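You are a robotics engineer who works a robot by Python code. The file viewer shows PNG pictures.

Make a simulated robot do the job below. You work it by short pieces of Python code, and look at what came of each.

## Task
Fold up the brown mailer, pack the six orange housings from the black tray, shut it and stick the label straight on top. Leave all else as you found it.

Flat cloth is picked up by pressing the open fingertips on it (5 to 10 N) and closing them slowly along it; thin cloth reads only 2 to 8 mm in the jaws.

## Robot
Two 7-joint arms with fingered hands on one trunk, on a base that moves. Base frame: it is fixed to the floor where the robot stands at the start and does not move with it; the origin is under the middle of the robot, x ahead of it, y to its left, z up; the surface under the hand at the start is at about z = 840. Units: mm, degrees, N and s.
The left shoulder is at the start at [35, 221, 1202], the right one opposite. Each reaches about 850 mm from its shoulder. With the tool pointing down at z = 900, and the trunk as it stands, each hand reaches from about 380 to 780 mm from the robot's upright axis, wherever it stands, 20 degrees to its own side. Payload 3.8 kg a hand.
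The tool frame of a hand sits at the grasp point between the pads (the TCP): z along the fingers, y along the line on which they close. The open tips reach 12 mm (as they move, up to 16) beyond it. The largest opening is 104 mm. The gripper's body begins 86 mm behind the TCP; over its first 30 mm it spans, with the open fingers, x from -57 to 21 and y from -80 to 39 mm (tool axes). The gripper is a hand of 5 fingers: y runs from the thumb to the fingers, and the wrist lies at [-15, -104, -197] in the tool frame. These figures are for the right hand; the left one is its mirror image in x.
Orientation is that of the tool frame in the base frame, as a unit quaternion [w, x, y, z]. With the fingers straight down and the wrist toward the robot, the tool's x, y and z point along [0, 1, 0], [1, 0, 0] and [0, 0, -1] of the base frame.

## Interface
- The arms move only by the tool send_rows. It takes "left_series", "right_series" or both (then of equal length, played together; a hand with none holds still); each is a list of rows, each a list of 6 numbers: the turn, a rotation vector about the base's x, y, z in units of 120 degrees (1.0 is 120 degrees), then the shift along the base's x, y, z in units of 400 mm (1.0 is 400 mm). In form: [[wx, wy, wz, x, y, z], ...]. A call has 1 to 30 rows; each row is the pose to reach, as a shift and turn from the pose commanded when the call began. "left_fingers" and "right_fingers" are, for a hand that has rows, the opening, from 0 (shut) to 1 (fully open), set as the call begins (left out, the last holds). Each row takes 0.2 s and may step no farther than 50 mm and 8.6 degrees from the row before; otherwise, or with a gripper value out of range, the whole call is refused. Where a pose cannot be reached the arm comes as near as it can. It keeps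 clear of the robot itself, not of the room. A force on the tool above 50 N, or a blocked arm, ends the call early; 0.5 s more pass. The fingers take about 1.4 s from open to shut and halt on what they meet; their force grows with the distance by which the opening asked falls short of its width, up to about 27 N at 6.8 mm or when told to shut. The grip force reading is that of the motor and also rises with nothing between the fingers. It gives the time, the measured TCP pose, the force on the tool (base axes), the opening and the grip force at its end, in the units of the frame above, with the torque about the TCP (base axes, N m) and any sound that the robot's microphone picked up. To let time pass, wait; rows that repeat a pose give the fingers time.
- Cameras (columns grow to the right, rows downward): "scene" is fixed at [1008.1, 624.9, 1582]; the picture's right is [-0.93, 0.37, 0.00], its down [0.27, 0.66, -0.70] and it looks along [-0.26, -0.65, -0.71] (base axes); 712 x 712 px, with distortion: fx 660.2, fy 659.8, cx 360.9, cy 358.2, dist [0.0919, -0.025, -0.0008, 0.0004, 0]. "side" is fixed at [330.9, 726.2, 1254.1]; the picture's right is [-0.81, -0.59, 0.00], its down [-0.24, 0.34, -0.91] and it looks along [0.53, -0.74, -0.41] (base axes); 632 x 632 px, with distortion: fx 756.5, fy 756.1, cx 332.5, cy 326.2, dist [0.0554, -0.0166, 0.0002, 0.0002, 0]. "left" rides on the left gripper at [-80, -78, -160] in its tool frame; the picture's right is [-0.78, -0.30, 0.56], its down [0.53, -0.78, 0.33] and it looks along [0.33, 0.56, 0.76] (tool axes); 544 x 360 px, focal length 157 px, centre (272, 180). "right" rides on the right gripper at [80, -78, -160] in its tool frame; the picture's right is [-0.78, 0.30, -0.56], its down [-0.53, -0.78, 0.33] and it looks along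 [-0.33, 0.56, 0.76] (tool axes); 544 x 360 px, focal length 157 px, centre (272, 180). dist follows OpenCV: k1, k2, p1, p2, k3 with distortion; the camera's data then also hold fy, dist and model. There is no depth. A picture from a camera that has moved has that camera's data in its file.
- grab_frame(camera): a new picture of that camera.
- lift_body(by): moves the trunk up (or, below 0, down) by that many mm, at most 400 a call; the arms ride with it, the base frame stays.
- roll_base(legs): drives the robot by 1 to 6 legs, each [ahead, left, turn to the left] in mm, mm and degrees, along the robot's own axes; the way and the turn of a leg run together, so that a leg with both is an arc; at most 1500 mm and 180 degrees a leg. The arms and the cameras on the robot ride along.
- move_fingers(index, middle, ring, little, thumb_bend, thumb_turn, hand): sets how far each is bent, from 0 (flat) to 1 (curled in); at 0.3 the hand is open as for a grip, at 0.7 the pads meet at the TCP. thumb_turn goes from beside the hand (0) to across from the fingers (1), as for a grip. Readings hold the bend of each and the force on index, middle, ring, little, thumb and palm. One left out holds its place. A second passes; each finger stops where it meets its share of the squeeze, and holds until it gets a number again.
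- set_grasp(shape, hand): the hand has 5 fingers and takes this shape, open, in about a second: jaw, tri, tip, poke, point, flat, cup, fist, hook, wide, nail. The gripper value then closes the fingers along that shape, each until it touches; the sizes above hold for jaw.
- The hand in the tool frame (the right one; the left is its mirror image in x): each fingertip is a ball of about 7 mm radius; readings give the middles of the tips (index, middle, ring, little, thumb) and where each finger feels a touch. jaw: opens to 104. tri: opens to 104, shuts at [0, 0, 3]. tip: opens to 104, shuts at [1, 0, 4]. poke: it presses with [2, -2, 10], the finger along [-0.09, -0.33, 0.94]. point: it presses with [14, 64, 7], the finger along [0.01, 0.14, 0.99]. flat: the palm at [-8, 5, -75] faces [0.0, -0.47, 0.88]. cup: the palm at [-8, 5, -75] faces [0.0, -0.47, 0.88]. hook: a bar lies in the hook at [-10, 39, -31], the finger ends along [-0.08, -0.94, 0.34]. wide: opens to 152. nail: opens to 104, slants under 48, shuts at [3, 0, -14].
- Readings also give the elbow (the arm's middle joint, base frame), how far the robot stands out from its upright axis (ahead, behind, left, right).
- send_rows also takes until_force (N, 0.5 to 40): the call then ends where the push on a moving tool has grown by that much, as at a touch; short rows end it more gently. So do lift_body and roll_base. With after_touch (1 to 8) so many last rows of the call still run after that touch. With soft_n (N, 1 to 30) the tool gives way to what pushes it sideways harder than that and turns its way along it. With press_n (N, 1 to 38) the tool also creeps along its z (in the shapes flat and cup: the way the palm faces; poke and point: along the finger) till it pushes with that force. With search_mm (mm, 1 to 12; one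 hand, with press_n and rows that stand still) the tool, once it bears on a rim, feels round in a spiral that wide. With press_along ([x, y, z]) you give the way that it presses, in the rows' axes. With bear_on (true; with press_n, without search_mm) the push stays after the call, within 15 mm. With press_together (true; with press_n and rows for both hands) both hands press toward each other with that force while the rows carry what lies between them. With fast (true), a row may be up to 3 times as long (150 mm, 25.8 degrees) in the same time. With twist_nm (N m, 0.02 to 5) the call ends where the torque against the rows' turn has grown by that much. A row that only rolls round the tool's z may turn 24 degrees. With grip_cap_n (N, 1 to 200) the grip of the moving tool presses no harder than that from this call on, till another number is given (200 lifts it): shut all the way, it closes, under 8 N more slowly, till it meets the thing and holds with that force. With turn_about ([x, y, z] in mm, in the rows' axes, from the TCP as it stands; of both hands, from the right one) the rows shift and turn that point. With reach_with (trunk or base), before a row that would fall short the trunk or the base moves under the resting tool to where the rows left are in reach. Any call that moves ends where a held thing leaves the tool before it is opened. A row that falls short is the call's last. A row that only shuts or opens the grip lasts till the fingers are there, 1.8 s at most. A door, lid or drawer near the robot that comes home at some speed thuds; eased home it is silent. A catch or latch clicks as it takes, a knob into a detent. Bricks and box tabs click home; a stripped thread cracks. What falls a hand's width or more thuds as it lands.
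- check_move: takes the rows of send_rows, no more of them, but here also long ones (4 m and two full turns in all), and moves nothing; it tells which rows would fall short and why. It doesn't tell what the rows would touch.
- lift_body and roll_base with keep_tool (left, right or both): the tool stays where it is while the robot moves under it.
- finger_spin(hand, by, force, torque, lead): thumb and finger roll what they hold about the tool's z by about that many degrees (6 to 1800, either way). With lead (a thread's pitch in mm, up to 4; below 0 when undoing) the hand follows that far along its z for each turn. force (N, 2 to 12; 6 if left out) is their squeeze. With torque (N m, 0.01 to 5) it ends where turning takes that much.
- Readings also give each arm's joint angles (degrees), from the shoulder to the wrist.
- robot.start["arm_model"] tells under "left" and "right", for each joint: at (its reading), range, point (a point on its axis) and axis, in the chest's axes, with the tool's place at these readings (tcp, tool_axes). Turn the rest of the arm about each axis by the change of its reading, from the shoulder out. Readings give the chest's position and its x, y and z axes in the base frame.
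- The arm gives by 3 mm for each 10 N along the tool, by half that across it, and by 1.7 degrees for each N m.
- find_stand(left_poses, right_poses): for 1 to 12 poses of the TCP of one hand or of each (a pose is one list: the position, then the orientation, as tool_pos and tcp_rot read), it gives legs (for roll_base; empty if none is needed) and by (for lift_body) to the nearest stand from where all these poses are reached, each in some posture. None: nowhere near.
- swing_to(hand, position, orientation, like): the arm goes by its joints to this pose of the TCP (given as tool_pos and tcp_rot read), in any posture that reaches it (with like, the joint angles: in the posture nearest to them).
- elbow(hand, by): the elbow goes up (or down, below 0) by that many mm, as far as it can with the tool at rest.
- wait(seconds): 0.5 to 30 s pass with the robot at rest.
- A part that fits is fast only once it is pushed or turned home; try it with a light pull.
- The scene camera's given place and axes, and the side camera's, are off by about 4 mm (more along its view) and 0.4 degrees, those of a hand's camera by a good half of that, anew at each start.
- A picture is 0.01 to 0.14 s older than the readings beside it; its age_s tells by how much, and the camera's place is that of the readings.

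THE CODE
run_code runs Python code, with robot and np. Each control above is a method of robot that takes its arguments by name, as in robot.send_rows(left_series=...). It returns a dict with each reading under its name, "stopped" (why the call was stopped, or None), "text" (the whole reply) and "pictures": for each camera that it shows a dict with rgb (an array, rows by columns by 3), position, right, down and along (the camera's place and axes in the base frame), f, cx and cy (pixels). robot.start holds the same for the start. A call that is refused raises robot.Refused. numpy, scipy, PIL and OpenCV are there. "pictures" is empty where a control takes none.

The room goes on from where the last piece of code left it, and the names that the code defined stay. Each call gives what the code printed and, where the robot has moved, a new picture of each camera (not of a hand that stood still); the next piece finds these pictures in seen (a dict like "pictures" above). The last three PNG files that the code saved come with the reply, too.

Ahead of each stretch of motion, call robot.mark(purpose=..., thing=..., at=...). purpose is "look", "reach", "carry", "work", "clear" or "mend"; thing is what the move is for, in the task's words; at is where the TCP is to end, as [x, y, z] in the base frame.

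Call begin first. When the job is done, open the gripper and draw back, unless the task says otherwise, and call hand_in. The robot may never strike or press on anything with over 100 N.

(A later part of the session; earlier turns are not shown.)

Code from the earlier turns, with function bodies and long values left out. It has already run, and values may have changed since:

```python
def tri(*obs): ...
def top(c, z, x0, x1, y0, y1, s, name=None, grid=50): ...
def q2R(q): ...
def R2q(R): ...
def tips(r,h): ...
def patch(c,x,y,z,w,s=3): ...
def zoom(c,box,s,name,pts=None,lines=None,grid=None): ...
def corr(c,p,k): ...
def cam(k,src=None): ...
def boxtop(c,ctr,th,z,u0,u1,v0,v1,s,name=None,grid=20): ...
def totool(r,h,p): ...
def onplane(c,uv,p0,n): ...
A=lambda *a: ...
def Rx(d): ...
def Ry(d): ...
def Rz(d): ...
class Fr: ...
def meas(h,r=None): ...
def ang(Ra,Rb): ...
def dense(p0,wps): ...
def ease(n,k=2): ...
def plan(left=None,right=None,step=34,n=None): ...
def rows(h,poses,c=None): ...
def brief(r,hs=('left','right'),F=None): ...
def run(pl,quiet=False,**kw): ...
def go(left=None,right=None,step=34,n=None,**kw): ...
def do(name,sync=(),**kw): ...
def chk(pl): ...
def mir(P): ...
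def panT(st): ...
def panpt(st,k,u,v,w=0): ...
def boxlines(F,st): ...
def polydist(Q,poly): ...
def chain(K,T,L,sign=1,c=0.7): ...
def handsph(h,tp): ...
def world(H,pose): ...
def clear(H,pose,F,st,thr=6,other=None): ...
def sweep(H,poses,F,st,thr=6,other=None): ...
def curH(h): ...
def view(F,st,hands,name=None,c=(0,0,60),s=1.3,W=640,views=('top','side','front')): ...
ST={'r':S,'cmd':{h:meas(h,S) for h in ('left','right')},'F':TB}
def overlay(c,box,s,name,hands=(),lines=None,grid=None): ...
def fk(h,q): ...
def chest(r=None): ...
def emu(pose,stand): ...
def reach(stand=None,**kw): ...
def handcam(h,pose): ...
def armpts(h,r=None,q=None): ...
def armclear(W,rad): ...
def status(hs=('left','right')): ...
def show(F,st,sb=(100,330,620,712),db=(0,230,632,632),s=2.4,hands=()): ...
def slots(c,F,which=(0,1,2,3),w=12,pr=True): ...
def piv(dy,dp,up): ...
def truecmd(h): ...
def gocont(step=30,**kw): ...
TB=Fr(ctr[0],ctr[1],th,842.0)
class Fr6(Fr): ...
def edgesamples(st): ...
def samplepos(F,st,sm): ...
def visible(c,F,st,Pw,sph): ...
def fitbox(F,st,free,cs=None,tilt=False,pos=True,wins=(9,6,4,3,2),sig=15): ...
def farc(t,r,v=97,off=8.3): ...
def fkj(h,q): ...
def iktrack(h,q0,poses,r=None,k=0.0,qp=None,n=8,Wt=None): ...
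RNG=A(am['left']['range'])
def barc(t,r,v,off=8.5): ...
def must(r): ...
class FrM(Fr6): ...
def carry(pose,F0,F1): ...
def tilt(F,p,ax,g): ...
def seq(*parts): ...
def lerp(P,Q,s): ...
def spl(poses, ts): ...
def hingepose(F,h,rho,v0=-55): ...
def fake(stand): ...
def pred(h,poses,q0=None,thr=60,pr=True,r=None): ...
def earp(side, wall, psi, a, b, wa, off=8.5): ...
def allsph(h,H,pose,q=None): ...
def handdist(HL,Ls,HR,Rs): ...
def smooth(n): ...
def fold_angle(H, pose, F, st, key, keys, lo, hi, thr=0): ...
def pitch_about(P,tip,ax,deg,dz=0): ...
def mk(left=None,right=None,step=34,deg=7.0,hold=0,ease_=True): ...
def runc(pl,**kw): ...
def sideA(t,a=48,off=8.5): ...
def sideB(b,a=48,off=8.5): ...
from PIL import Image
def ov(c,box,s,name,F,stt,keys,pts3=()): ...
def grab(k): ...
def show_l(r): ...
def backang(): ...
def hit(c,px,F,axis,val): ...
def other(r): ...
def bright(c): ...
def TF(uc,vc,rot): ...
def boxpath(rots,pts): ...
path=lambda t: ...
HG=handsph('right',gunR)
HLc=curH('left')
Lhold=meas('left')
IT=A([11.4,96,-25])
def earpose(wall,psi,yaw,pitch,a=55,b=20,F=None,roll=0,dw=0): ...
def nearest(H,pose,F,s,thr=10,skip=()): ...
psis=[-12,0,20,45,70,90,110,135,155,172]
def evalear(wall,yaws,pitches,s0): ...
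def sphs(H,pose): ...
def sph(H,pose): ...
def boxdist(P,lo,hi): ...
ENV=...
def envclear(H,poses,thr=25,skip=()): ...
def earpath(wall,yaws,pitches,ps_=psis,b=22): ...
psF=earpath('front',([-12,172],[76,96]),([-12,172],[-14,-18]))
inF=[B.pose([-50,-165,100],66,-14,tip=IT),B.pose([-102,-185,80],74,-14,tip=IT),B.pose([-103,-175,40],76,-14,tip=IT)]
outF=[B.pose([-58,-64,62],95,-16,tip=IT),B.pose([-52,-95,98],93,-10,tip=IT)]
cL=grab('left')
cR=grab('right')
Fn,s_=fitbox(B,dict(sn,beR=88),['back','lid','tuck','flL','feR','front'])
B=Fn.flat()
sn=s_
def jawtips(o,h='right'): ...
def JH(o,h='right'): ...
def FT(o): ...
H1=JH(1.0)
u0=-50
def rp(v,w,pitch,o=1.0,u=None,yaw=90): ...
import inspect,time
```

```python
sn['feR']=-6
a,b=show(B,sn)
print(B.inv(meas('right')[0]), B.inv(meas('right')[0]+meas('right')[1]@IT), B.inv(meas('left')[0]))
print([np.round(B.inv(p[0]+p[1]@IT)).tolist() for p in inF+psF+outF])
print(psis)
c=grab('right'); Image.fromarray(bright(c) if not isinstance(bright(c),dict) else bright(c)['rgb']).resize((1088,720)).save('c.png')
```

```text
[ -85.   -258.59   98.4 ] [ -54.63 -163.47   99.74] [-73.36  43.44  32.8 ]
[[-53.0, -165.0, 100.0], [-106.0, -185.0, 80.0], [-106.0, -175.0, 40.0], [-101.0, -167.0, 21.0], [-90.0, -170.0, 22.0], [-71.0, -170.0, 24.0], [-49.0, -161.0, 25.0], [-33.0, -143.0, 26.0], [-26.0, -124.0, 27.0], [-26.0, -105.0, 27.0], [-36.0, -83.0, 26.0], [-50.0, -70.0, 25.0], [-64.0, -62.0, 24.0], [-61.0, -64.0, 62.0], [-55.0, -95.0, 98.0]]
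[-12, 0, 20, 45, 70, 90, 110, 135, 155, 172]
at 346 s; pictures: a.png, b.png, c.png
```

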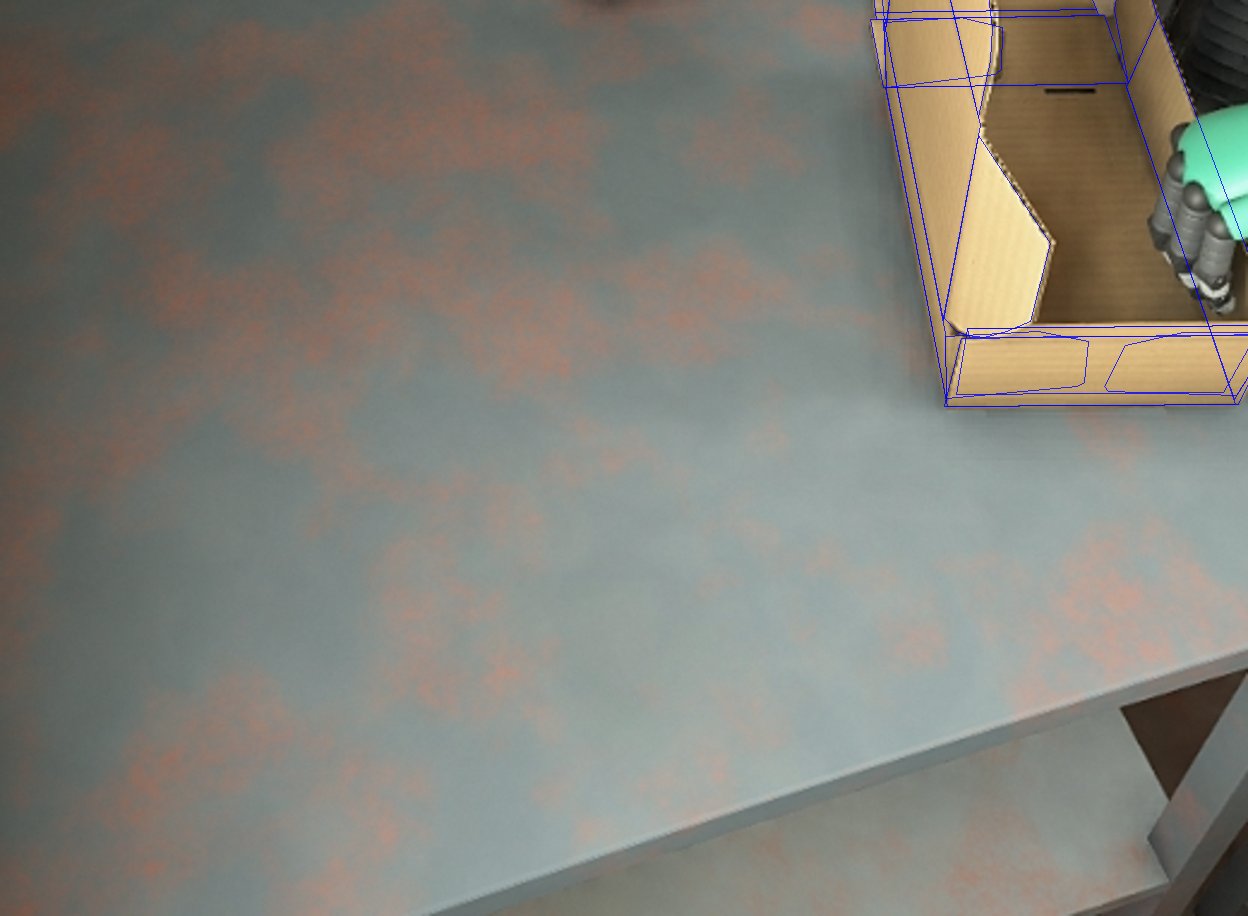

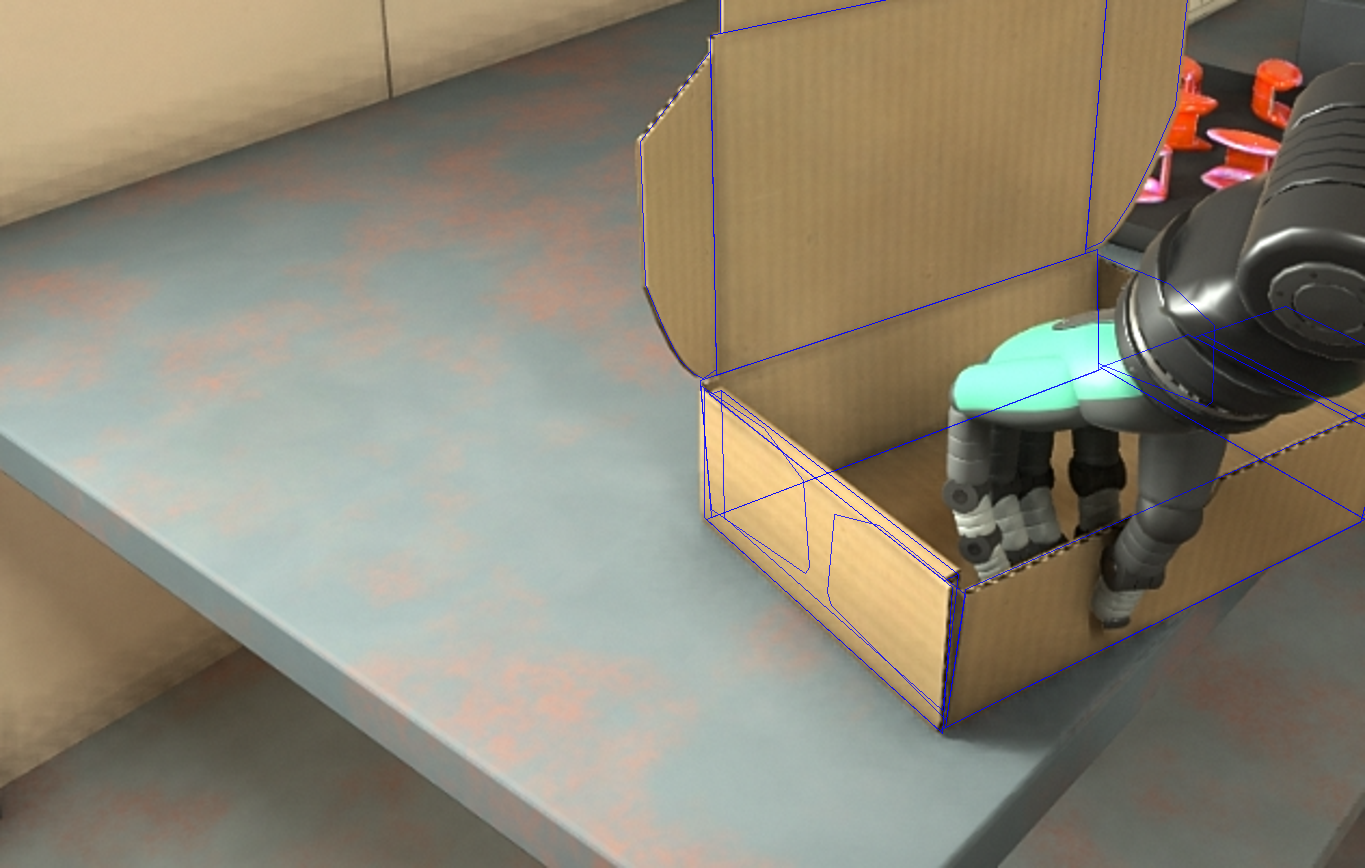

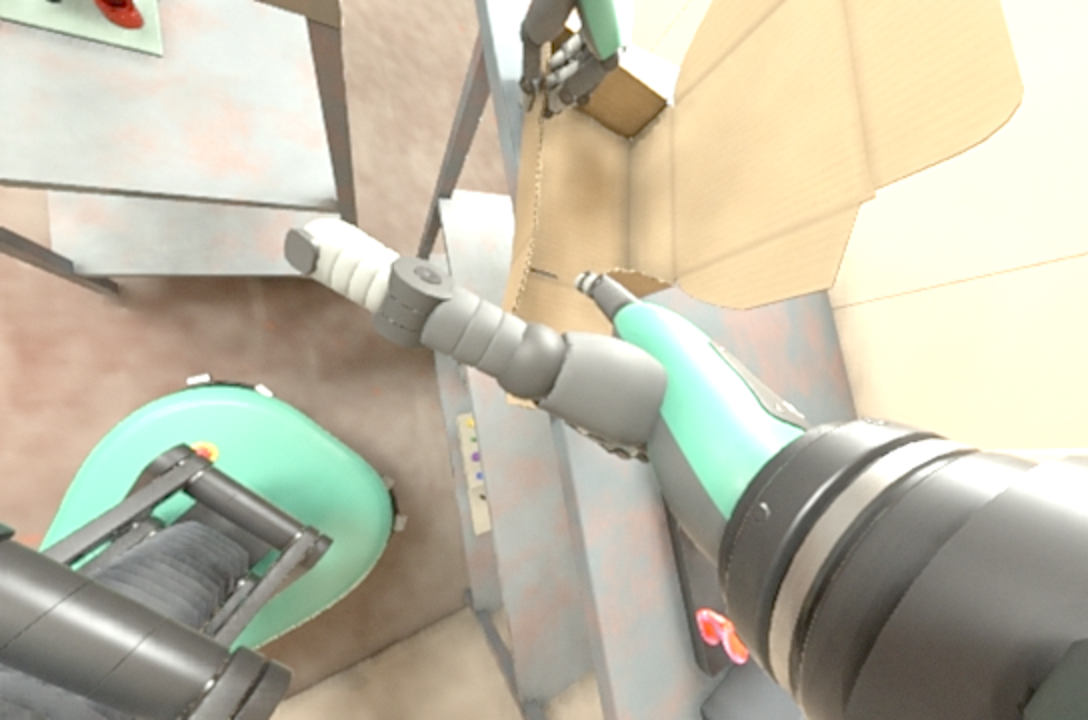

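```python
inF2=[B.pose([-102,-185,80],74,-14,tip=IT),B.pose([-103,-175,40],76,-14,tip=IT)]
psF=earpath('front',([-12,172],[76,96]),([-12,172],[-14,-18]))
outF=[B.pose([-58,-64,62],95,-16,tip=IT),B.pose([-52,-95,98],93,-10,tip=IT)]
for i,p in enumerate(inF2+psF+outF):
    s=dict(sn); 
    if 2<=i<2+len(psF): s['feR']=max(-6,psis[i-2])
    elif i>=2+len(psF): s['feR']=172
    print(i,np.round(B.inv(p[0]+p[1]@IT)).tolist(),nearest(HG,p,B,s,thr=6))
print(envclear(HG,inF2+psF+outF))
print(handdist(HLc,[Lhold]*len(psF),HG,psF))
pred('right',inF2+psF+outF)
Image.fromarray(a['rgb']).resize((1068,1068)).save('a.png'); Image.fromarray(b['rgb']).resize((948,948)).save('b.png')
```

```text
0 [-102.0, -185.0, 80.0] {}
1 [-103.0, -175.0, 40.0] {}
2 [-98.0, -168.0, 21.0] {}
3 [-87.0, -171.0, 22.0] {'indexM-feR': 2.1, 'indexD-feR': 0.6}
4 [-67.0, -170.0, 24.0] {'indexM-feR': 5.3, 'indexD-feR': 0.7}
5 [-45.0, -160.0, 25.0] {'indexD-feR': 0.7}
6 [-30.0, -142.0, 27.0] {'indexD-feR': 0.8}
7 [-23.0, -124.0, 27.0] {'indexD-feR': 0.8}
8 [-24.0, -105.0, 27.0] {'indexD-feR': 0.8}
9 [-33.0, -83.0, 26.0] {'indexD-feR': 0.7}
10 [-47.0, -69.0, 25.0] {'indexM-feR': 4.9, 'indexD-feR': 0.7}
11 [-62.0, -62.0, 24.0] {'indexP-feR': 4.5, 'indexM-feR': 2.2, 'indexD-feR': 0.7}
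12 [-58.0, -64.0, 62.0] {}
13 [-52.0, -95.0, 98.0] {}
{'table': (17.3, 'indexD', 11)}
[188, 190, 189, 180, 164, 148, 130, 107, 92, 83]
  right q_end [56, 42, -55, 110, 58, -80, 17] margin [110, 54, 85, 10, 106, 21, 120] {}
at 346 s; pictures: a.png, b.png
```

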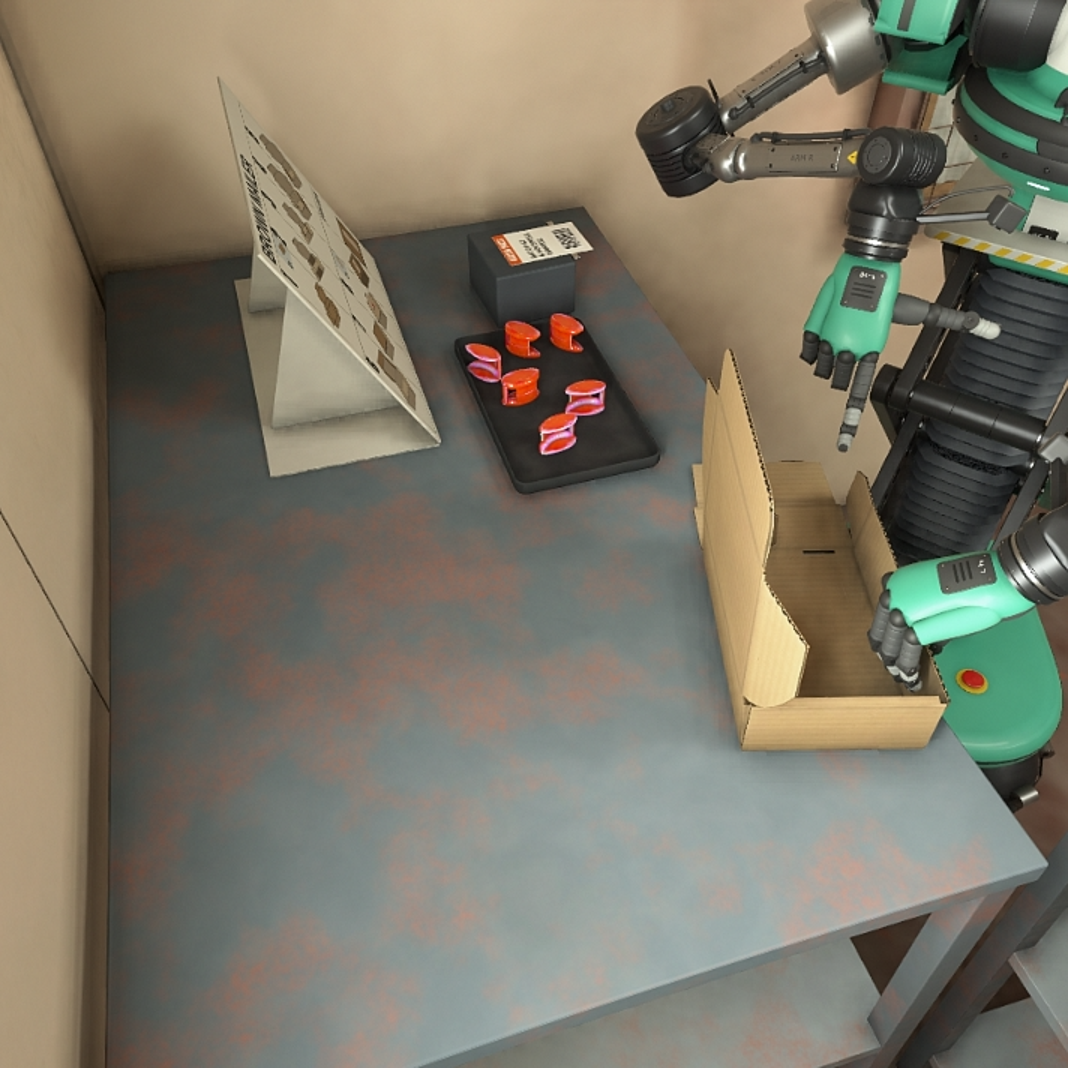

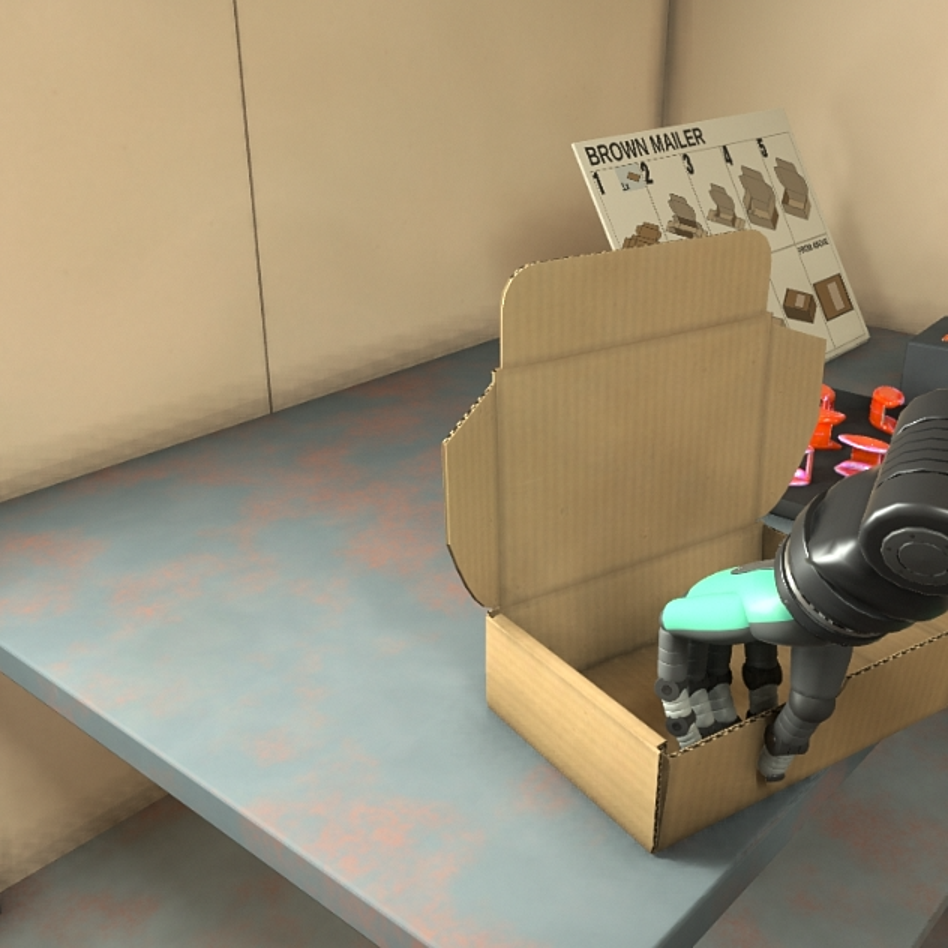

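```python
robot.mark(purpose='work',thing='brown mailer, front right ear',at=outF[-1][0].round().tolist())
seq=inF2+psF+outF
stp=[28,24]+[20]*len(psF)+[24,28]
r=runc(mk(right=seq,step=stp,deg=6.5))
print(r['stopped'],r['right_force'],r['left_force']); other(r)
sn['feR']=90
a,b=cam('scene'),cam('side')
ov(a,(420,220,680,520),4,'a.png',B,sn,['feR','beR','front'])
c=cam('right'); Image.fromarray(bright(c)).resize((1088,720)).save('c.png')
```

```text
t 349.9 stopped: None
  right tcp [-127.94  106.36   88.5 ] err [ 0.13 -0.49 -1.55] 0.7deg F [ 0.14 -0.17  0.9 ] gap 156.1 ff [0.0, 0.1, 0.1, 0.0, 0.0, 0.1] elb [-518.   56.  229.]
   left_touch : [[-6.4, -1.3, 4.5], [10.7, -4.2, 3.8], [27.0, -7.1, 1.0], None, [1.0, -6.4, 2.7]]
   right joints allow a turn about the tool's z of : [160.0, -170.0]
   stops so far : 2
None [0.2, 0.1, 0.9] [-1.1, 0.4, 14.9]
['clock: 349.9']
at 350 s; pictures: scene, right, side, a.png, c.png
```

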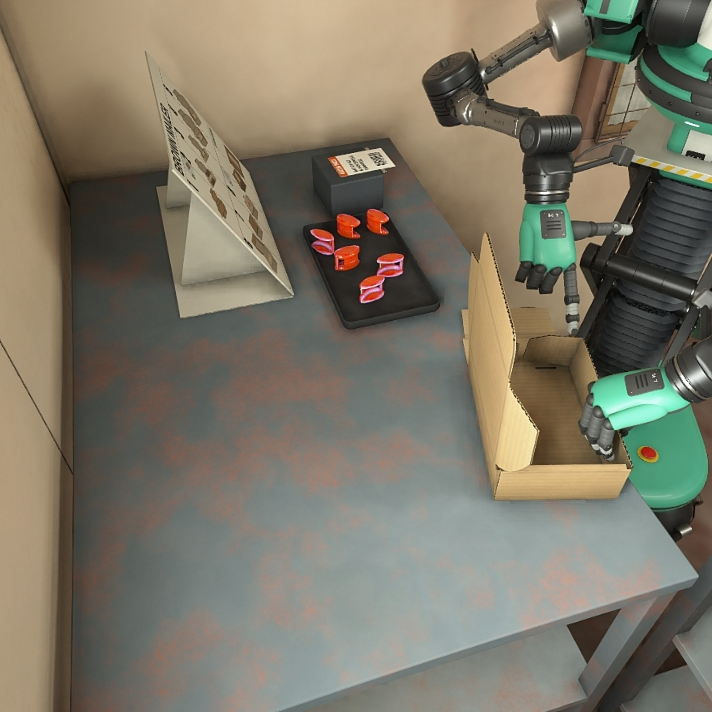

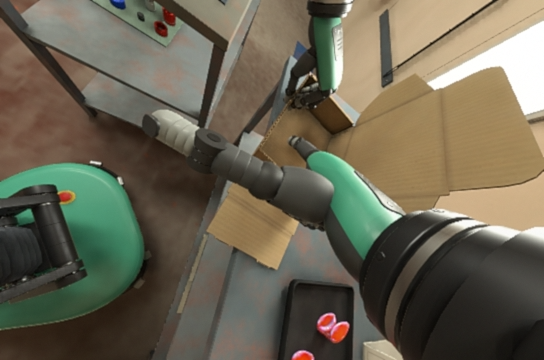

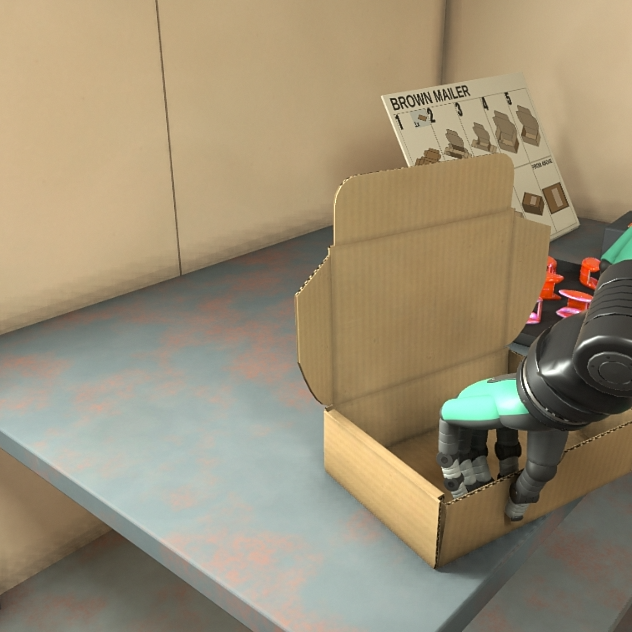

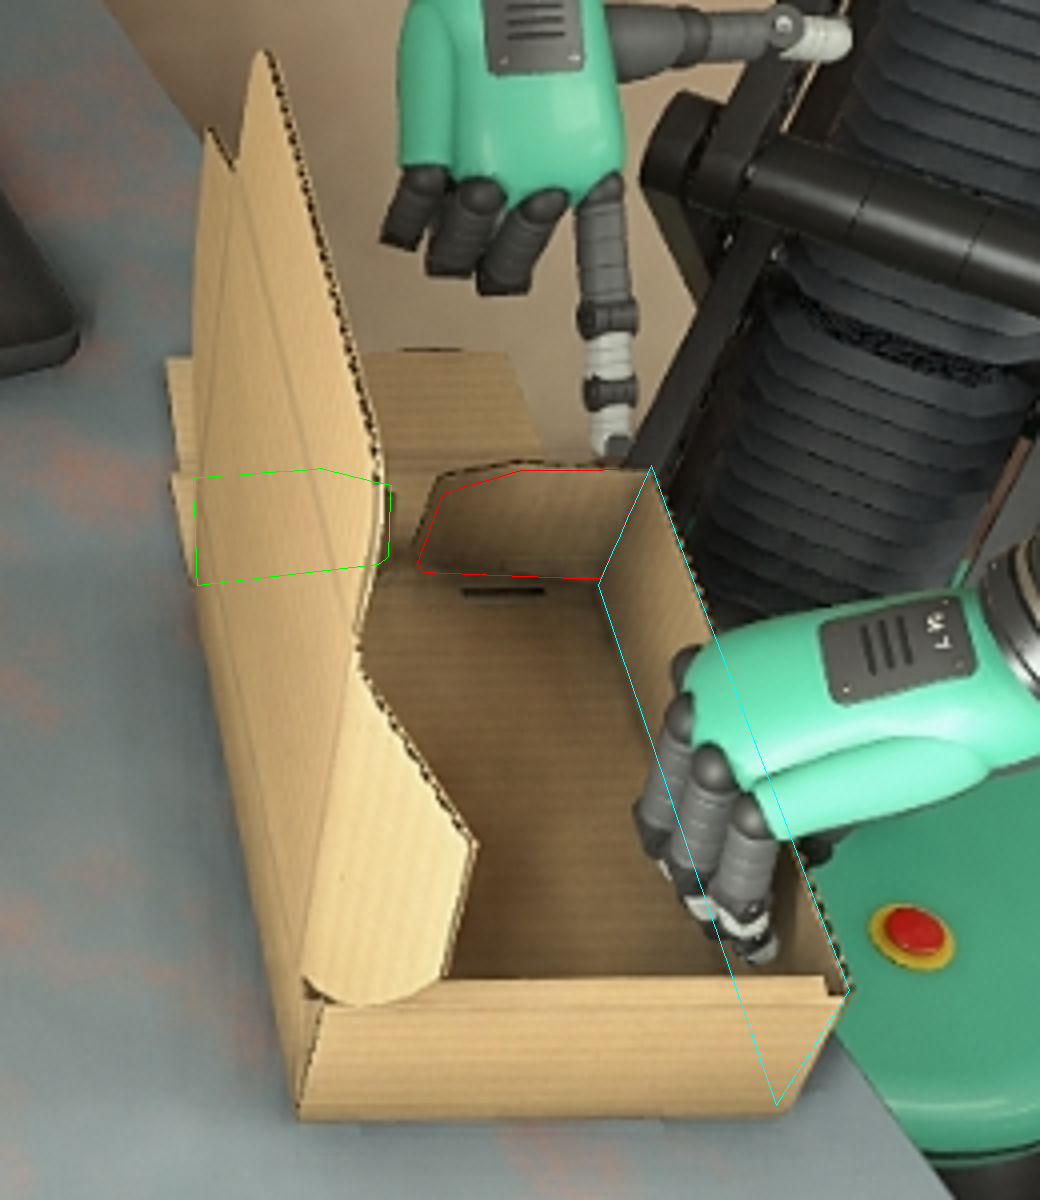

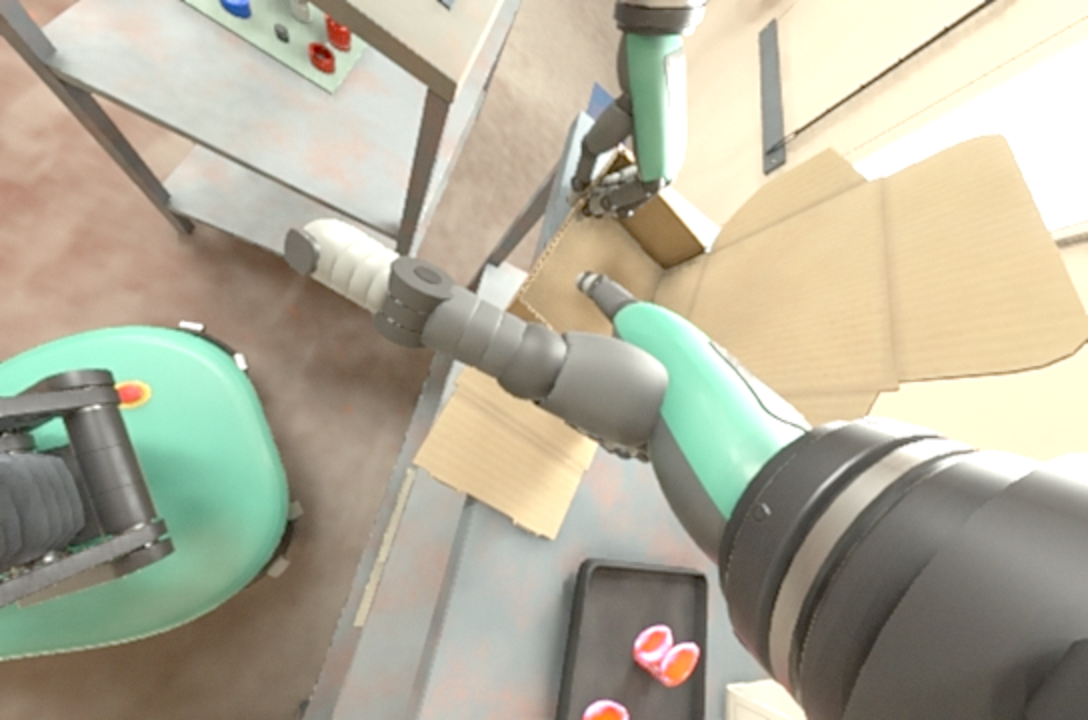

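```python
sn['feR']=87
H1=JH(1.0)
u0=-62
def st_(t,bt=0): 
    s=dict(sn); s.update(outR=t,brR=bt/2,inR=bt/2); return s
pre=[rp(190,100,4,u=-60),rp(262,50,24,u=-66),rp(276,-5,34,u=-68),rp(266,-28,36,u=-66),rp(240,-28,36,u=-63)]
up=[]
for t,pi_,u in [(0,36,-62),(15,36,-58),(30,36,-48),(45,36,-36),(60,35,-27),(75,34,-22),(90,33,-20)]:
    v,w=sideA(t); up.append(rp(v,w,pi_,u=u))
for i,p in enumerate(pre): print('pre',i,nearest(H1,p,B,st_(0),thr=12),envclear(H1,[p],thr=20))
for t,p in zip([0,15,30,45,60,75,90],up): print('up',t,nearest(H1,p,B,st_(t),thr=6),envclear(H1,[p],thr=20))
q=pred('right',pre+up)
print(chk(mk(right=pre+up[:3])))
print(sideA(0),sideA(90))
```

```text
pre 0 {} {}
pre 1 {} {}
pre 2 {} {}
pre 3 {} {'table': (19.4, 'littleD', 0)}
pre 4 {'indexM-inR': 9.7, 'indexD-inR': 10.2, 'middleM-inR': 9.2, 'middleD-inR': 9.8, 'ringM-inR': 8.0, 'ringD-inR': 8.5, 'littleM-inR': 9.9, 'littleD-inR': 5.1, 'littleM-table': 10.9, 'littleD-table': 9.4} {'table': (9.4, 'littleD', 0)}
up 0 {'indexM-inR': -0.8, 'indexD-inR': -6.7, 'middleM-inR': -3.3, 'middleD-inR': -8.1, 'ringM-inR': -1.2, 'ringD-inR': -6.9, 'littleD-inR': 1.0} {'table': (10.3, 'littleD', 0)}
up 15 {'indexM-inR': -0.1, 'indexD-inR': -4.9, 'middleM-inR': -2.3, 'middleD-inR': -4.8, 'ringM-inR': -1.0, 'ringD-inR': -6.3, 'littleD-inR': -0.8} {}
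up 30 {'indexM-inR': 3.1, 'indexD-inR': -0.8, 'middleM-inR': 1.2, 'middleD-inR': -1.2, 'ringM-inR': 1.9, 'ringD-inR': -2.4, 'littleD-inR': 0.5} {}
up 45 {'indexD-inR': 0.4, 'middleM-inR': 5.2, 'middleD-inR': 0.6, 'ringM-inR': 5.8, 'ringD-inR': -1.0, 'littleD-inR': 3.8} {}
up 60 {'indexD-inR': 0.6, 'middleD-inR': 0.5, 'ringD-inR': -0.1} {}
up 75 {'indexD-inR': 0.8, 'middleD-inR': 0.5, 'ringD-inR': 0.8} {}
up 90 {'indexD-inR': 1.0, 'middleD-inR': 0.4, 'ringD-inR': 1.8} {}
  right q_end [47, 66, -67, 124, 6, -23, 61] margin [46, 64, 80, 3, 68, 51, 40] {'table': 52, 'rwall': 28}
check: every row is in reach
right fingertips at the last pose, as now bent (base frame): [[428.0, -4.0, 940.0], [413.0, -108.0, 895.0], [424.0, -118.0, 898.0], [433.0, -123.0, 902.0], [290.0, -100.0, 910.0]]
every row is in reach
right fingertips at the last pose, as now bent (base frame): [[428.0, -4.0, 940.0], [413.0, -108.0, 895.0], [424.0, -118.0, 898.0], [433.0, -123.0, 902.0], [290.0, -100.0, 910.0]]
(np.float64(236.0), np.float64(-7.5)) (np.float64(127.00000000000001), np.float64(118.5))
at 350 s; pictures: scene, side
```

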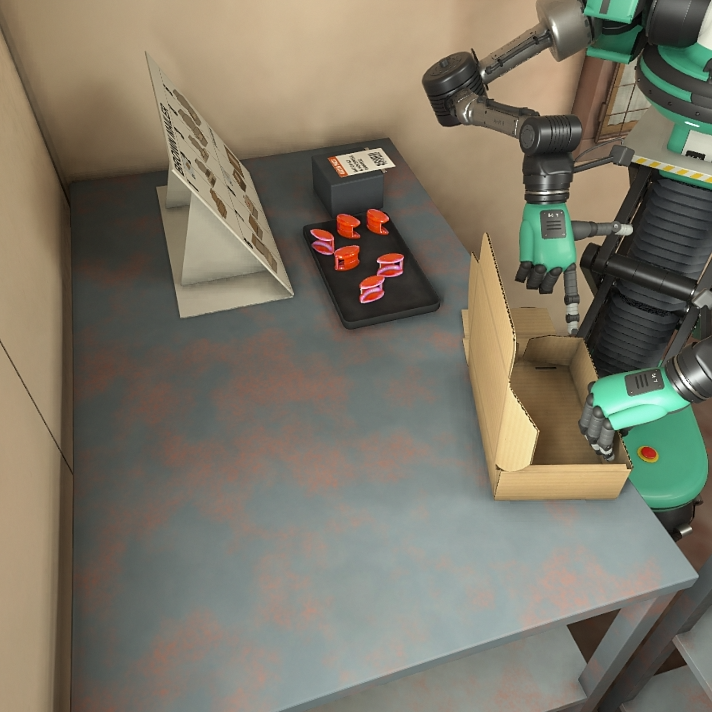

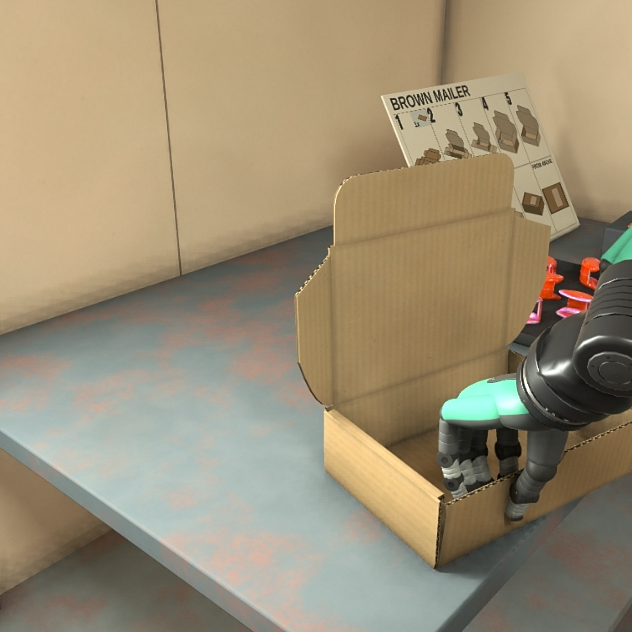

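```python
r=ST['r']
print(r['right_joint angles'], TB.inv(A(r['right_elbow'])))
def detail(h,poses,q0=None,r=None):
    r=r or ST['r']; q=A(r[h+'_joint angles']) if q0 is None else A(q0)
    qs=iktrack(h,q,poses,r=r)
    for i,qq in enumerate(qs):
        pts=armpts(h,r=r,q=qq)
        print(i,np.round(qq).astype(int).tolist(),[np.round(TB.inv(p)).astype(int).tolist() for p in pts],{k:v for k,v in armclear(*pts).items() if v<70})
    return qs
qs=detail('right',pre+up)
print(RNG.tolist()); print(ENV)
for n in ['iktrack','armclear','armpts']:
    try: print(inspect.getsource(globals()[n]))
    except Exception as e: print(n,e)
```

```text
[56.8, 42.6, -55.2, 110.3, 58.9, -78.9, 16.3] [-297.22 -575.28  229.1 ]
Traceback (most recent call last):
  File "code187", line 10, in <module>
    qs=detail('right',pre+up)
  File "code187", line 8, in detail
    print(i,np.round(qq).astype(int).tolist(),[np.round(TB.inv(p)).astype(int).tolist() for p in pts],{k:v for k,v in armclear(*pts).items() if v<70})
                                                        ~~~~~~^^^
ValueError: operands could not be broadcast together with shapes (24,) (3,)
at 350 s; pictures: none, as the robot has not moved
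```

```python
x=armpts('right',r=r,q=A(r['right_joint angles'])); print([np.shape(i) for i in x]); print(np.round([TB.inv(p) for p in x[0]]).tolist()); print(x[1])
print(RNG.tolist()); print(ENV)
def detail(h,poses,q0=None,r=None):
    r=r or ST['r']; q=A(r[h+'_joint angles']) if q0 is None else A(q0)
    qs=iktrack(h,q,poses,r=r)
    for i,qq in enumerate(qs):
        pts=armpts(h,r=r,q=qq); P=np.array([TB.inv(p) for p in pts[0]])
        print(i,np.round(qq).astype(int).tolist(),'minv pt',np.round(P[np.argmin(P[:,1])]).astype(int).tolist(),{k:v for k,v in armclear(*pts).items() if v<90})
    return qs
qs=detail('right',pre+up)
```

```text
[(24, 3), (24,)]
[[-560.0, -552.0, 358.0], [-507.0, -557.0, 332.0], [-455.0, -561.0, 307.0], [-402.0, -566.0, 281.0], [-350.0, -571.0, 255.0], [-297.0, -575.0, 229.0], [-297.0, -575.0, 229.0], [-293.0, -554.0, 232.0], [-290.0, -533.0, 235.0], [-286.0, -512.0, 238.0], [-282.0, -490.0, 241.0], [-278.0, -469.0, 244.0], [-278.0, -469.0, 244.0], [-281.0, -426.0, 256.0], [-284.0, -383.0, 267.0], [-287.0, -340.0, 279.0], [-290.0, -297.0, 290.0], [-293.0, -254.0, 302.0], [-293.0, -254.0, 302.0], [-293.0, -254.0, 302.0], [-293.0, -254.0, 302.0], [-293.0, -254.0, 302.0], [-293.0, -254.0, 302.0], [-293.0, -254.0, 302.0]]
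[55. 55. 55. 55. 55. 55. 65. 62. 59. 56. 53. 50. 45. 45. 45. 45. 45. 45. 62. 62. 62. 62. 62. 62.]
[[-66.0, 170.0], [-23.0, 147.0], [-147.0, 147.0], [2.0, 144.0], [-164.0, 164.0], [-115.0, 115.0], [-172.0, 172.0]]
{'table': ([-283, -872, -25], [400, 248, 0]), 'tray': ([-181, -575, 0], [-6, -275, 20]), 'hous': ([-165, -560, 0], [-10, -315, 48]), 'disp': ([-235, -725, 0], [-65, -585, 92]), 'card': ([52, -800, 0], [260, -383, 305])}
0 [43, 60, -50, 134, 49, -64, 30] minv pt [-318, -670, 240] {}
1 [4, 83, -44, 141, -16, -24, 75] minv pt [-367, -766, 300] {'rwall': 41}
2 [-20, 68, -31, 127, -78, -16, 118] minv pt [-420, -779, 236] {'table': 78, 'rwall': 28}
3 [-18, 61, -33, 120, -96, -14, 132] minv pt [-437, -770, 205] {'table': 62, 'rwall': 37}
4 [-15, 54, -31, 118, -86, -8, 119] minv pt [-449, -756, 179] {'table': 52, 'rwall': 51}
5 [-12, 59, -33, 121, -70, -11, 107] minv pt [-431, -758, 193] {'table': 59, 'rwall': 49}
6 [-8, 66, -36, 126, -59, -15, 102] minv pt [-405, -761, 222] {'table': 73, 'rwall': 46}
7 [-1, 71, -40, 129, -49, -17, 98] minv pt [-385, -758, 243] {'table': 87, 'rwall': 49}
8 [9, 73, -45, 130, -36, -17, 91] minv pt [-368, -750, 256] {'rwall': 57}
9 [24, 73, -54, 130, -18, -18, 79] minv pt [-351, -735, 263] {'rwall': 72}
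10 [37, 70, -62, 127, -4, -20, 68] minv pt [-335, -714, 262] {}
11 [47, 66, -67, 124, 6, -23, 61] minv pt [-320, -688, 257] {}
at 350 s; pictures: none, as the robot has not moved
```

```python
def mkpre(yaw,pa,pb,pc,pd):
    return [rp(185,102,0,u=-58,yaw=(90+yaw)/2),rp(252,55,pa,u=-64,yaw=yaw),rp(269,2,pb,u=-66,yaw=yaw),rp(261,-29,pc,u=-66,yaw=yaw),rp(239,-30,pd,u=-63,yaw=yaw)]
def dense(seq,n=3):
    out=[]; prev=ST['cmd']['right']
    for p in seq:
        out+=[lerp(prev,p,(i+1)/n) for i in range(n)]; prev=p
    return out
for yaw in (90,82,98):
  for ps in ((12,18,26,32),(16,22,28,30)):
    pre=mkpre(yaw,*ps)
    print(yaw,ps); q=pred('right',dense(pre+up[:3]),thr=90)
    print('   ',[min(list(nearest(H1,p,B,st_(0),thr=20).items())+[('',20)],key=lambda x:x[1]) for p in dense(pre,2)[3:]],envclear(H1,dense(pre),thr=20))
```

```text
90 (12, 18, 26, 32)
  right q_end [-9, 67, -30, 129, -39, -13, 85] margin [47, 67, 93, 2, 107, 38, 87] {'table': 57, 'rwall': 41}
    [('', 20), ('', 20), ('middleD-inR', 11.7), ('ringD-inR', 11.3), ('littleD-table', 17.1), ('littleD-inR', 9.7), ('littleD-inR', 4.5)] {'table': (8.8, 'littleD', 14)}
90 (16, 22, 28, 30)
  right q_end [-8, 68, -32, 129, -41, -14, 88] margin [48, 66, 93, 2, 107, 38, 83] {'table': 59, 'rwall': 42}
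    [('', 20), ('', 20), ('middleD-inR', 11.7), ('ringD-inR', 11.5), ('littleD-table', 17.3), ('littleD-inR', 9.8), ('littleD-inR', 3.4)] {'table': (8.6, 'littleD', 14)}
82 (12, 18, 26, 32)
  right q_end [3, 72, -44, 129, -51, -18, 101] margin [59, 70, 92, -1, 91, 38, 59] {'table': 59, 'rwall': 49}
    [('', 20), ('', 20), ('indexD-inR', 11.2), ('indexD-inR', 12.4), ('', 20), ('indexM-inR', 14.2), ('littleD-inR', 7.6)] {'table': (12.5, 'littleD', 14)}
82 (16, 22, 28, 30)
  right q_end [3, 72, -44, 129, -51, -18, 101] margin [59, 70, 93, -1, 91, 38, 59] {'table': 59, 'rwall': 49}
    [('', 20), ('', 20), ('indexD-inR', 11.3), ('indexD-inR', 12.5), ('', 20), ('indexM-inR', 14.2), ('littleD-inR', 6.9)] {'table': (12.2, 'littleD', 14)}
98 (12, 18, 26, 32)
  right q_end [-17, 59, -20, 129, -9, -10, 49] margin [45, 65, 93, 5, 106, 39, 121] {'table': 28, 'rwall': 41}
    [('', 20), ('', 20), ('ringD-inR', 9.2), ('ringD-inR', 8.4), ('littleD-inR', 12.6), ('littleD-inR', 5.9), ('littleD-inR', 0.9)] {'table': (5.4, 'littleM', 14)}
98 (16, 22, 28, 30)
  right q_end [-16, 60, -21, 129, -14, -10, 55] margin [45, 64, 93, 6, 106, 39, 115] {'table': 33, 'rwall': 40}
    [('', 20), ('', 20), ('ringD-inR', 9.4), ('ringD-inR', 8.7), ('littleD-inR', 13.4), ('littleD-inR', 5.9), ('littleD-inR', 0.0)] {'table': (5.2, 'littleM', 14)}
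at 350 s; pictures: none, as the robot has not moved
```

```python
pre=[rp(175,92,2,u=-58,yaw=90),rp(243,38,15,u=-62,yaw=87),rp(268,-2,21,u=-65,yaw=86),rp(260,-29,28,u=-65,yaw=86),rp(239,-29,33,u=-62,yaw=86)]
up=[]
for t,pi_,u,yw in [(0,35,-61,86),(15,36,-57,87),(30,36,-48,88),(45,36,-36,89),(60,35,-27,90),(75,34,-22,90),(90,33,-20,90)]:
    v,w=sideA(t); up.append(rp(v,w,pi_,u=u,yaw=yw))
q=pred('right',dense(pre+up),thr=90)
print('   ',[min(list(nearest(H1,p,B,st_(0),thr=20).items())+[('',20)],key=lambda x:x[1]) for p in dense(pre,3)],envclear(H1,dense(pre+up),thr=20))
print('   ',[min(list(nearest(HG,p,B,st_(0),thr=20).items())+[('',20)],key=lambda x:x[1]) for p in dense(pre,3)])
print(np.round(B.inv(ST['cmd']['right'][0]+ST['cmd']['right'][1]@FT(1))))
print(len(mk(right=pre,step=22,deg=5)['right']))
```

```text
right q_end [43, 65, -64, 124, 8, -23, 58] margin [52, 70, 83, 4, 108, 40, 80] {'table': 70, 'rwall': 44}
    [('', 20), ('', 20), ('', 20), ('', 20), ('', 20), ('', 20), ('middleD-inR', 15.7), ('middleD-inR', 6.9), ('indexD-inR', 10.8), ('indexD-inR', 11.5), ('ringD-inR', 15.3), ('littleD-table', 17.8), ('littleD-inR', 14.5), ('littleD-inR', 9.4), ('littleD-inR', 5.7)] {'table': (8.9, 'littleD', 16)}
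    [('', 20), ('', 20), ('', 20), ('', 20), ('', 20), ('', 20), ('', 20), ('', 20), ('', 20), ('', 20), ('indexD-inR', 14.0), ('indexD-inR', 6.3), ('indexD-inR', 6.3), ('indexD-inR', 6.4), ('indexD-inR', 6.6)]
[ -36. -136.   76.]
14
at 350 s; pictures: none, as the robot has not moved
```

```python
robot.mark(purpose='reach',thing='brown mailer, right side wall',at=pre[-1][0].round().tolist())
r=runc(mk(right=pre,step=[26,26,22,18,14],deg=5.5),right_fingers=1.0)
print(r['stopped'],r['right_force'],r['left_force'],r['right_joint angles']); other(r)
print(np.round([B.inv(p) for p in tips(r,'right')],1).tolist())
c=cam('right'); Image.fromarray(bright(c)).resize((1088,720)).save('c.png')
```

```text
t 353.1 stopped: None
  right tcp [-218.64  153.35  -57.9 ] err [0.87 0.44 0.13] 0.5deg F [-1.4   1.22 -0.9 ] gap 103.6 ff [0.1, 1.8, 0.0, 0.1, 0.0, 0.0] elb [-712.  174.  180.]
   left_touch : [[-6.3, -1.8, 4.5], [10.8, -3.9, 3.6], [27.1, -6.8, -0.4], None, [0.7, -5.7, 2.2]]
   right_touch : [None, [-12.7, 70.5, -36.0], None, None, None]
   right joints allow a turn about the tool's z of : [110.0, -270.0]
   stops so far : 2
None [-1.5, -1.1, -0.9] [-1.2, 0.6, 14.3] [-13.4, 55.7, -34.1, 120.9, -53.3, -14.0, 88.3]
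['clock: 353.1']
[[-71.8, -237.9, -28.2], [-54.5, -239.7, -29.8], [-38.3, -241.0, -24.9], [-23.1, -254.3, -10.4], [-72.1, -338.4, -92.1]]
at 353 s; pictures: scene, right, side, c.png
```

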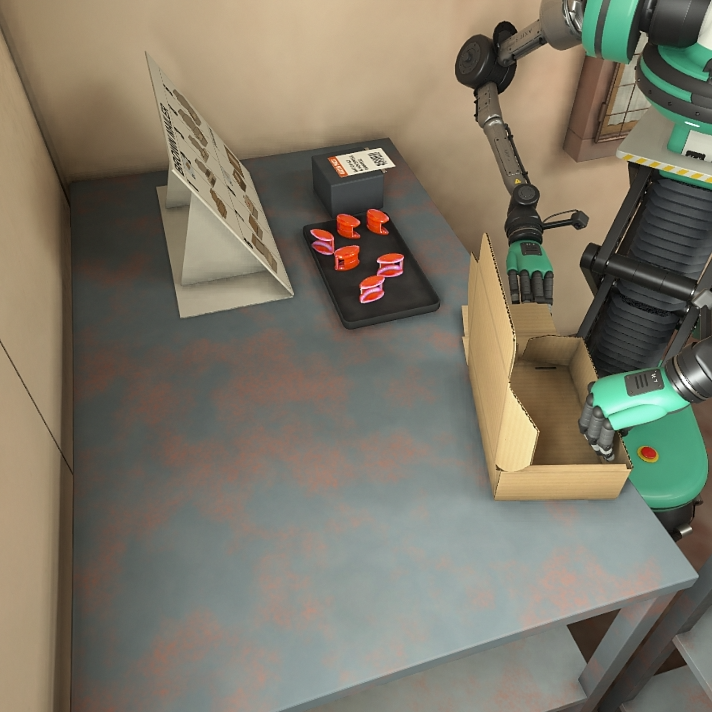

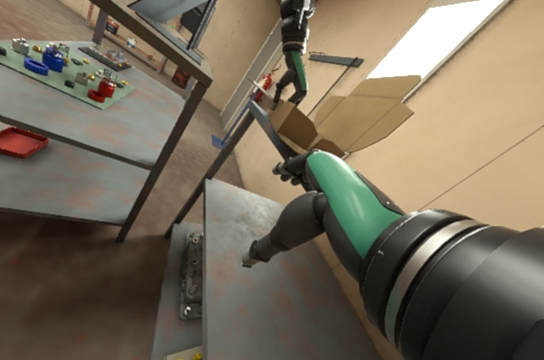

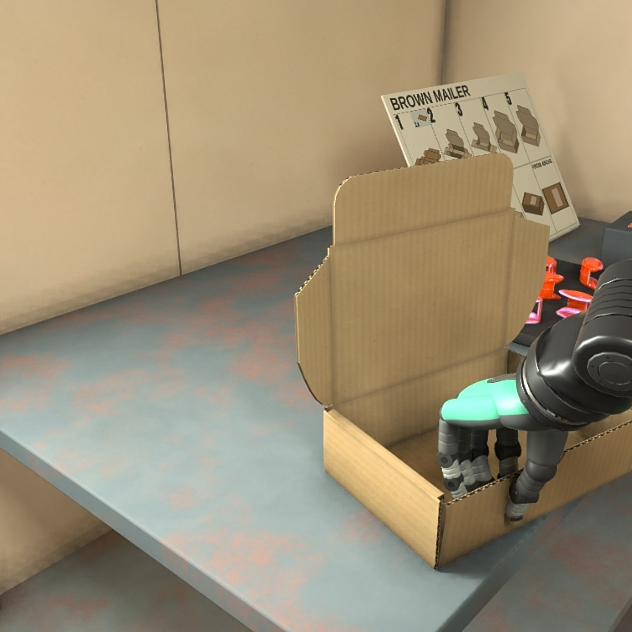

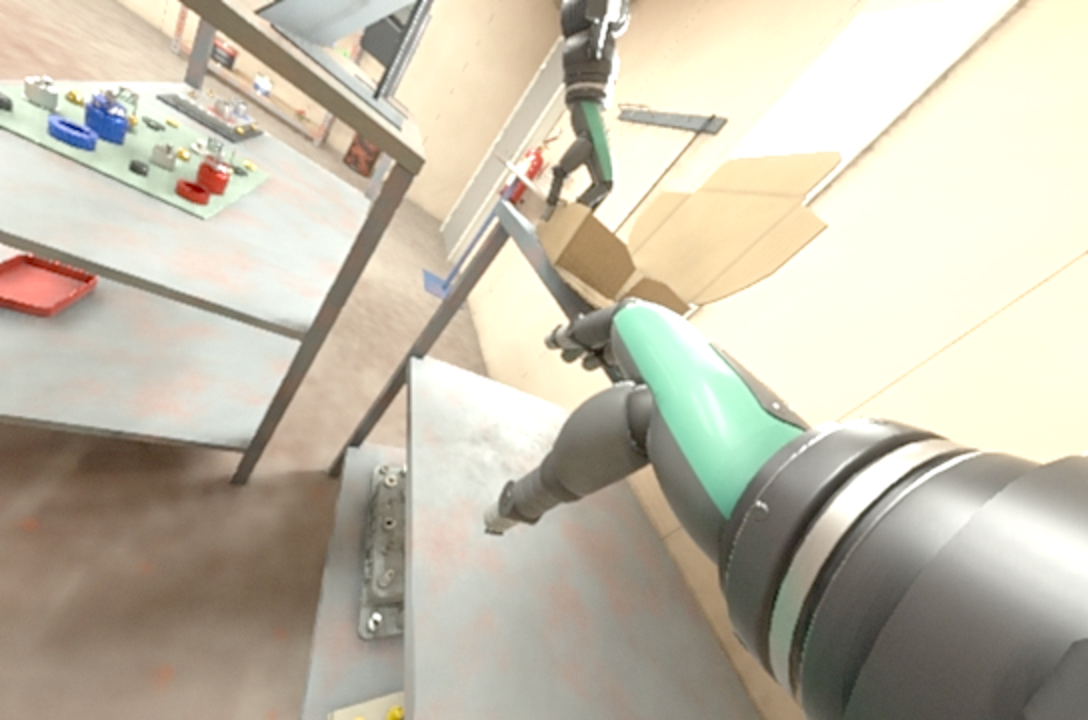

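```python
print(B.inv(meas('right')[0]+meas('right')[1]@A([-12.7,70.5,-36])))
v,w=sideB(18,47); seq=up+[rp(v,w,33,u=-18)]
robot.mark(purpose='work',thing='brown mailer, right side wall',at=seq[-1][0].round().tolist())
r=runc(mk(right=seq,step=20,deg=5.5))
print(r['stopped'],r['right_force'],r['left_force'],r['right_finger forces']); other(r)
print(np.round([B.inv(p) for p in tips(r,'right')],1).tolist())
a=cam('scene'); ov(a,(420,220,680,520),4,'a.png',B,st_(90,18),['outR','inR','feR','front'])
c=cam('right'); Image.fromarray(bright(c)).resize((1088,720)).save('c.png')
```

```text
[ -53.6  -250.8    10.74]
t 356.2 stopped: None
  right tcp [-101.18   89.28   88.4 ] err [-1.22  1.54 -0.32] 0.3deg F [-1.08  0.27  1.  ] gap 103.7 ff [0.0, 1.2, 0.1, 0.0, 0.0, 0.0] elb [-620.   64.  243.]
   left_touch : [[-6.0, -1.2, 4.2], [9.5, -3.9, 4.7], [27.2, -6.9, -0.5], None, [1.4, -6.4, 2.0]]
   right_touch : [None, [-8.1, 62.5, 11.6], None, None, None]
   right joints allow a turn about the tool's z of : [120.0, -20.0]
   stops so far : 2
None [-0.5, -1.0, 1.0] [-0.5, 0.2, 13.5] [0.0, 1.2, 0.1, 0.0, 0.0, 0.0]
['clock: 356.2']
[[-28.7, -114.7, 117.6], [-11.1, -112.6, 118.5], [5.2, -113.9, 121.6], [21.2, -126.2, 136.1], [-22.1, -213.0, 54.1]]
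at 356 s; pictures: scene, right, side, a.png, c.png
```

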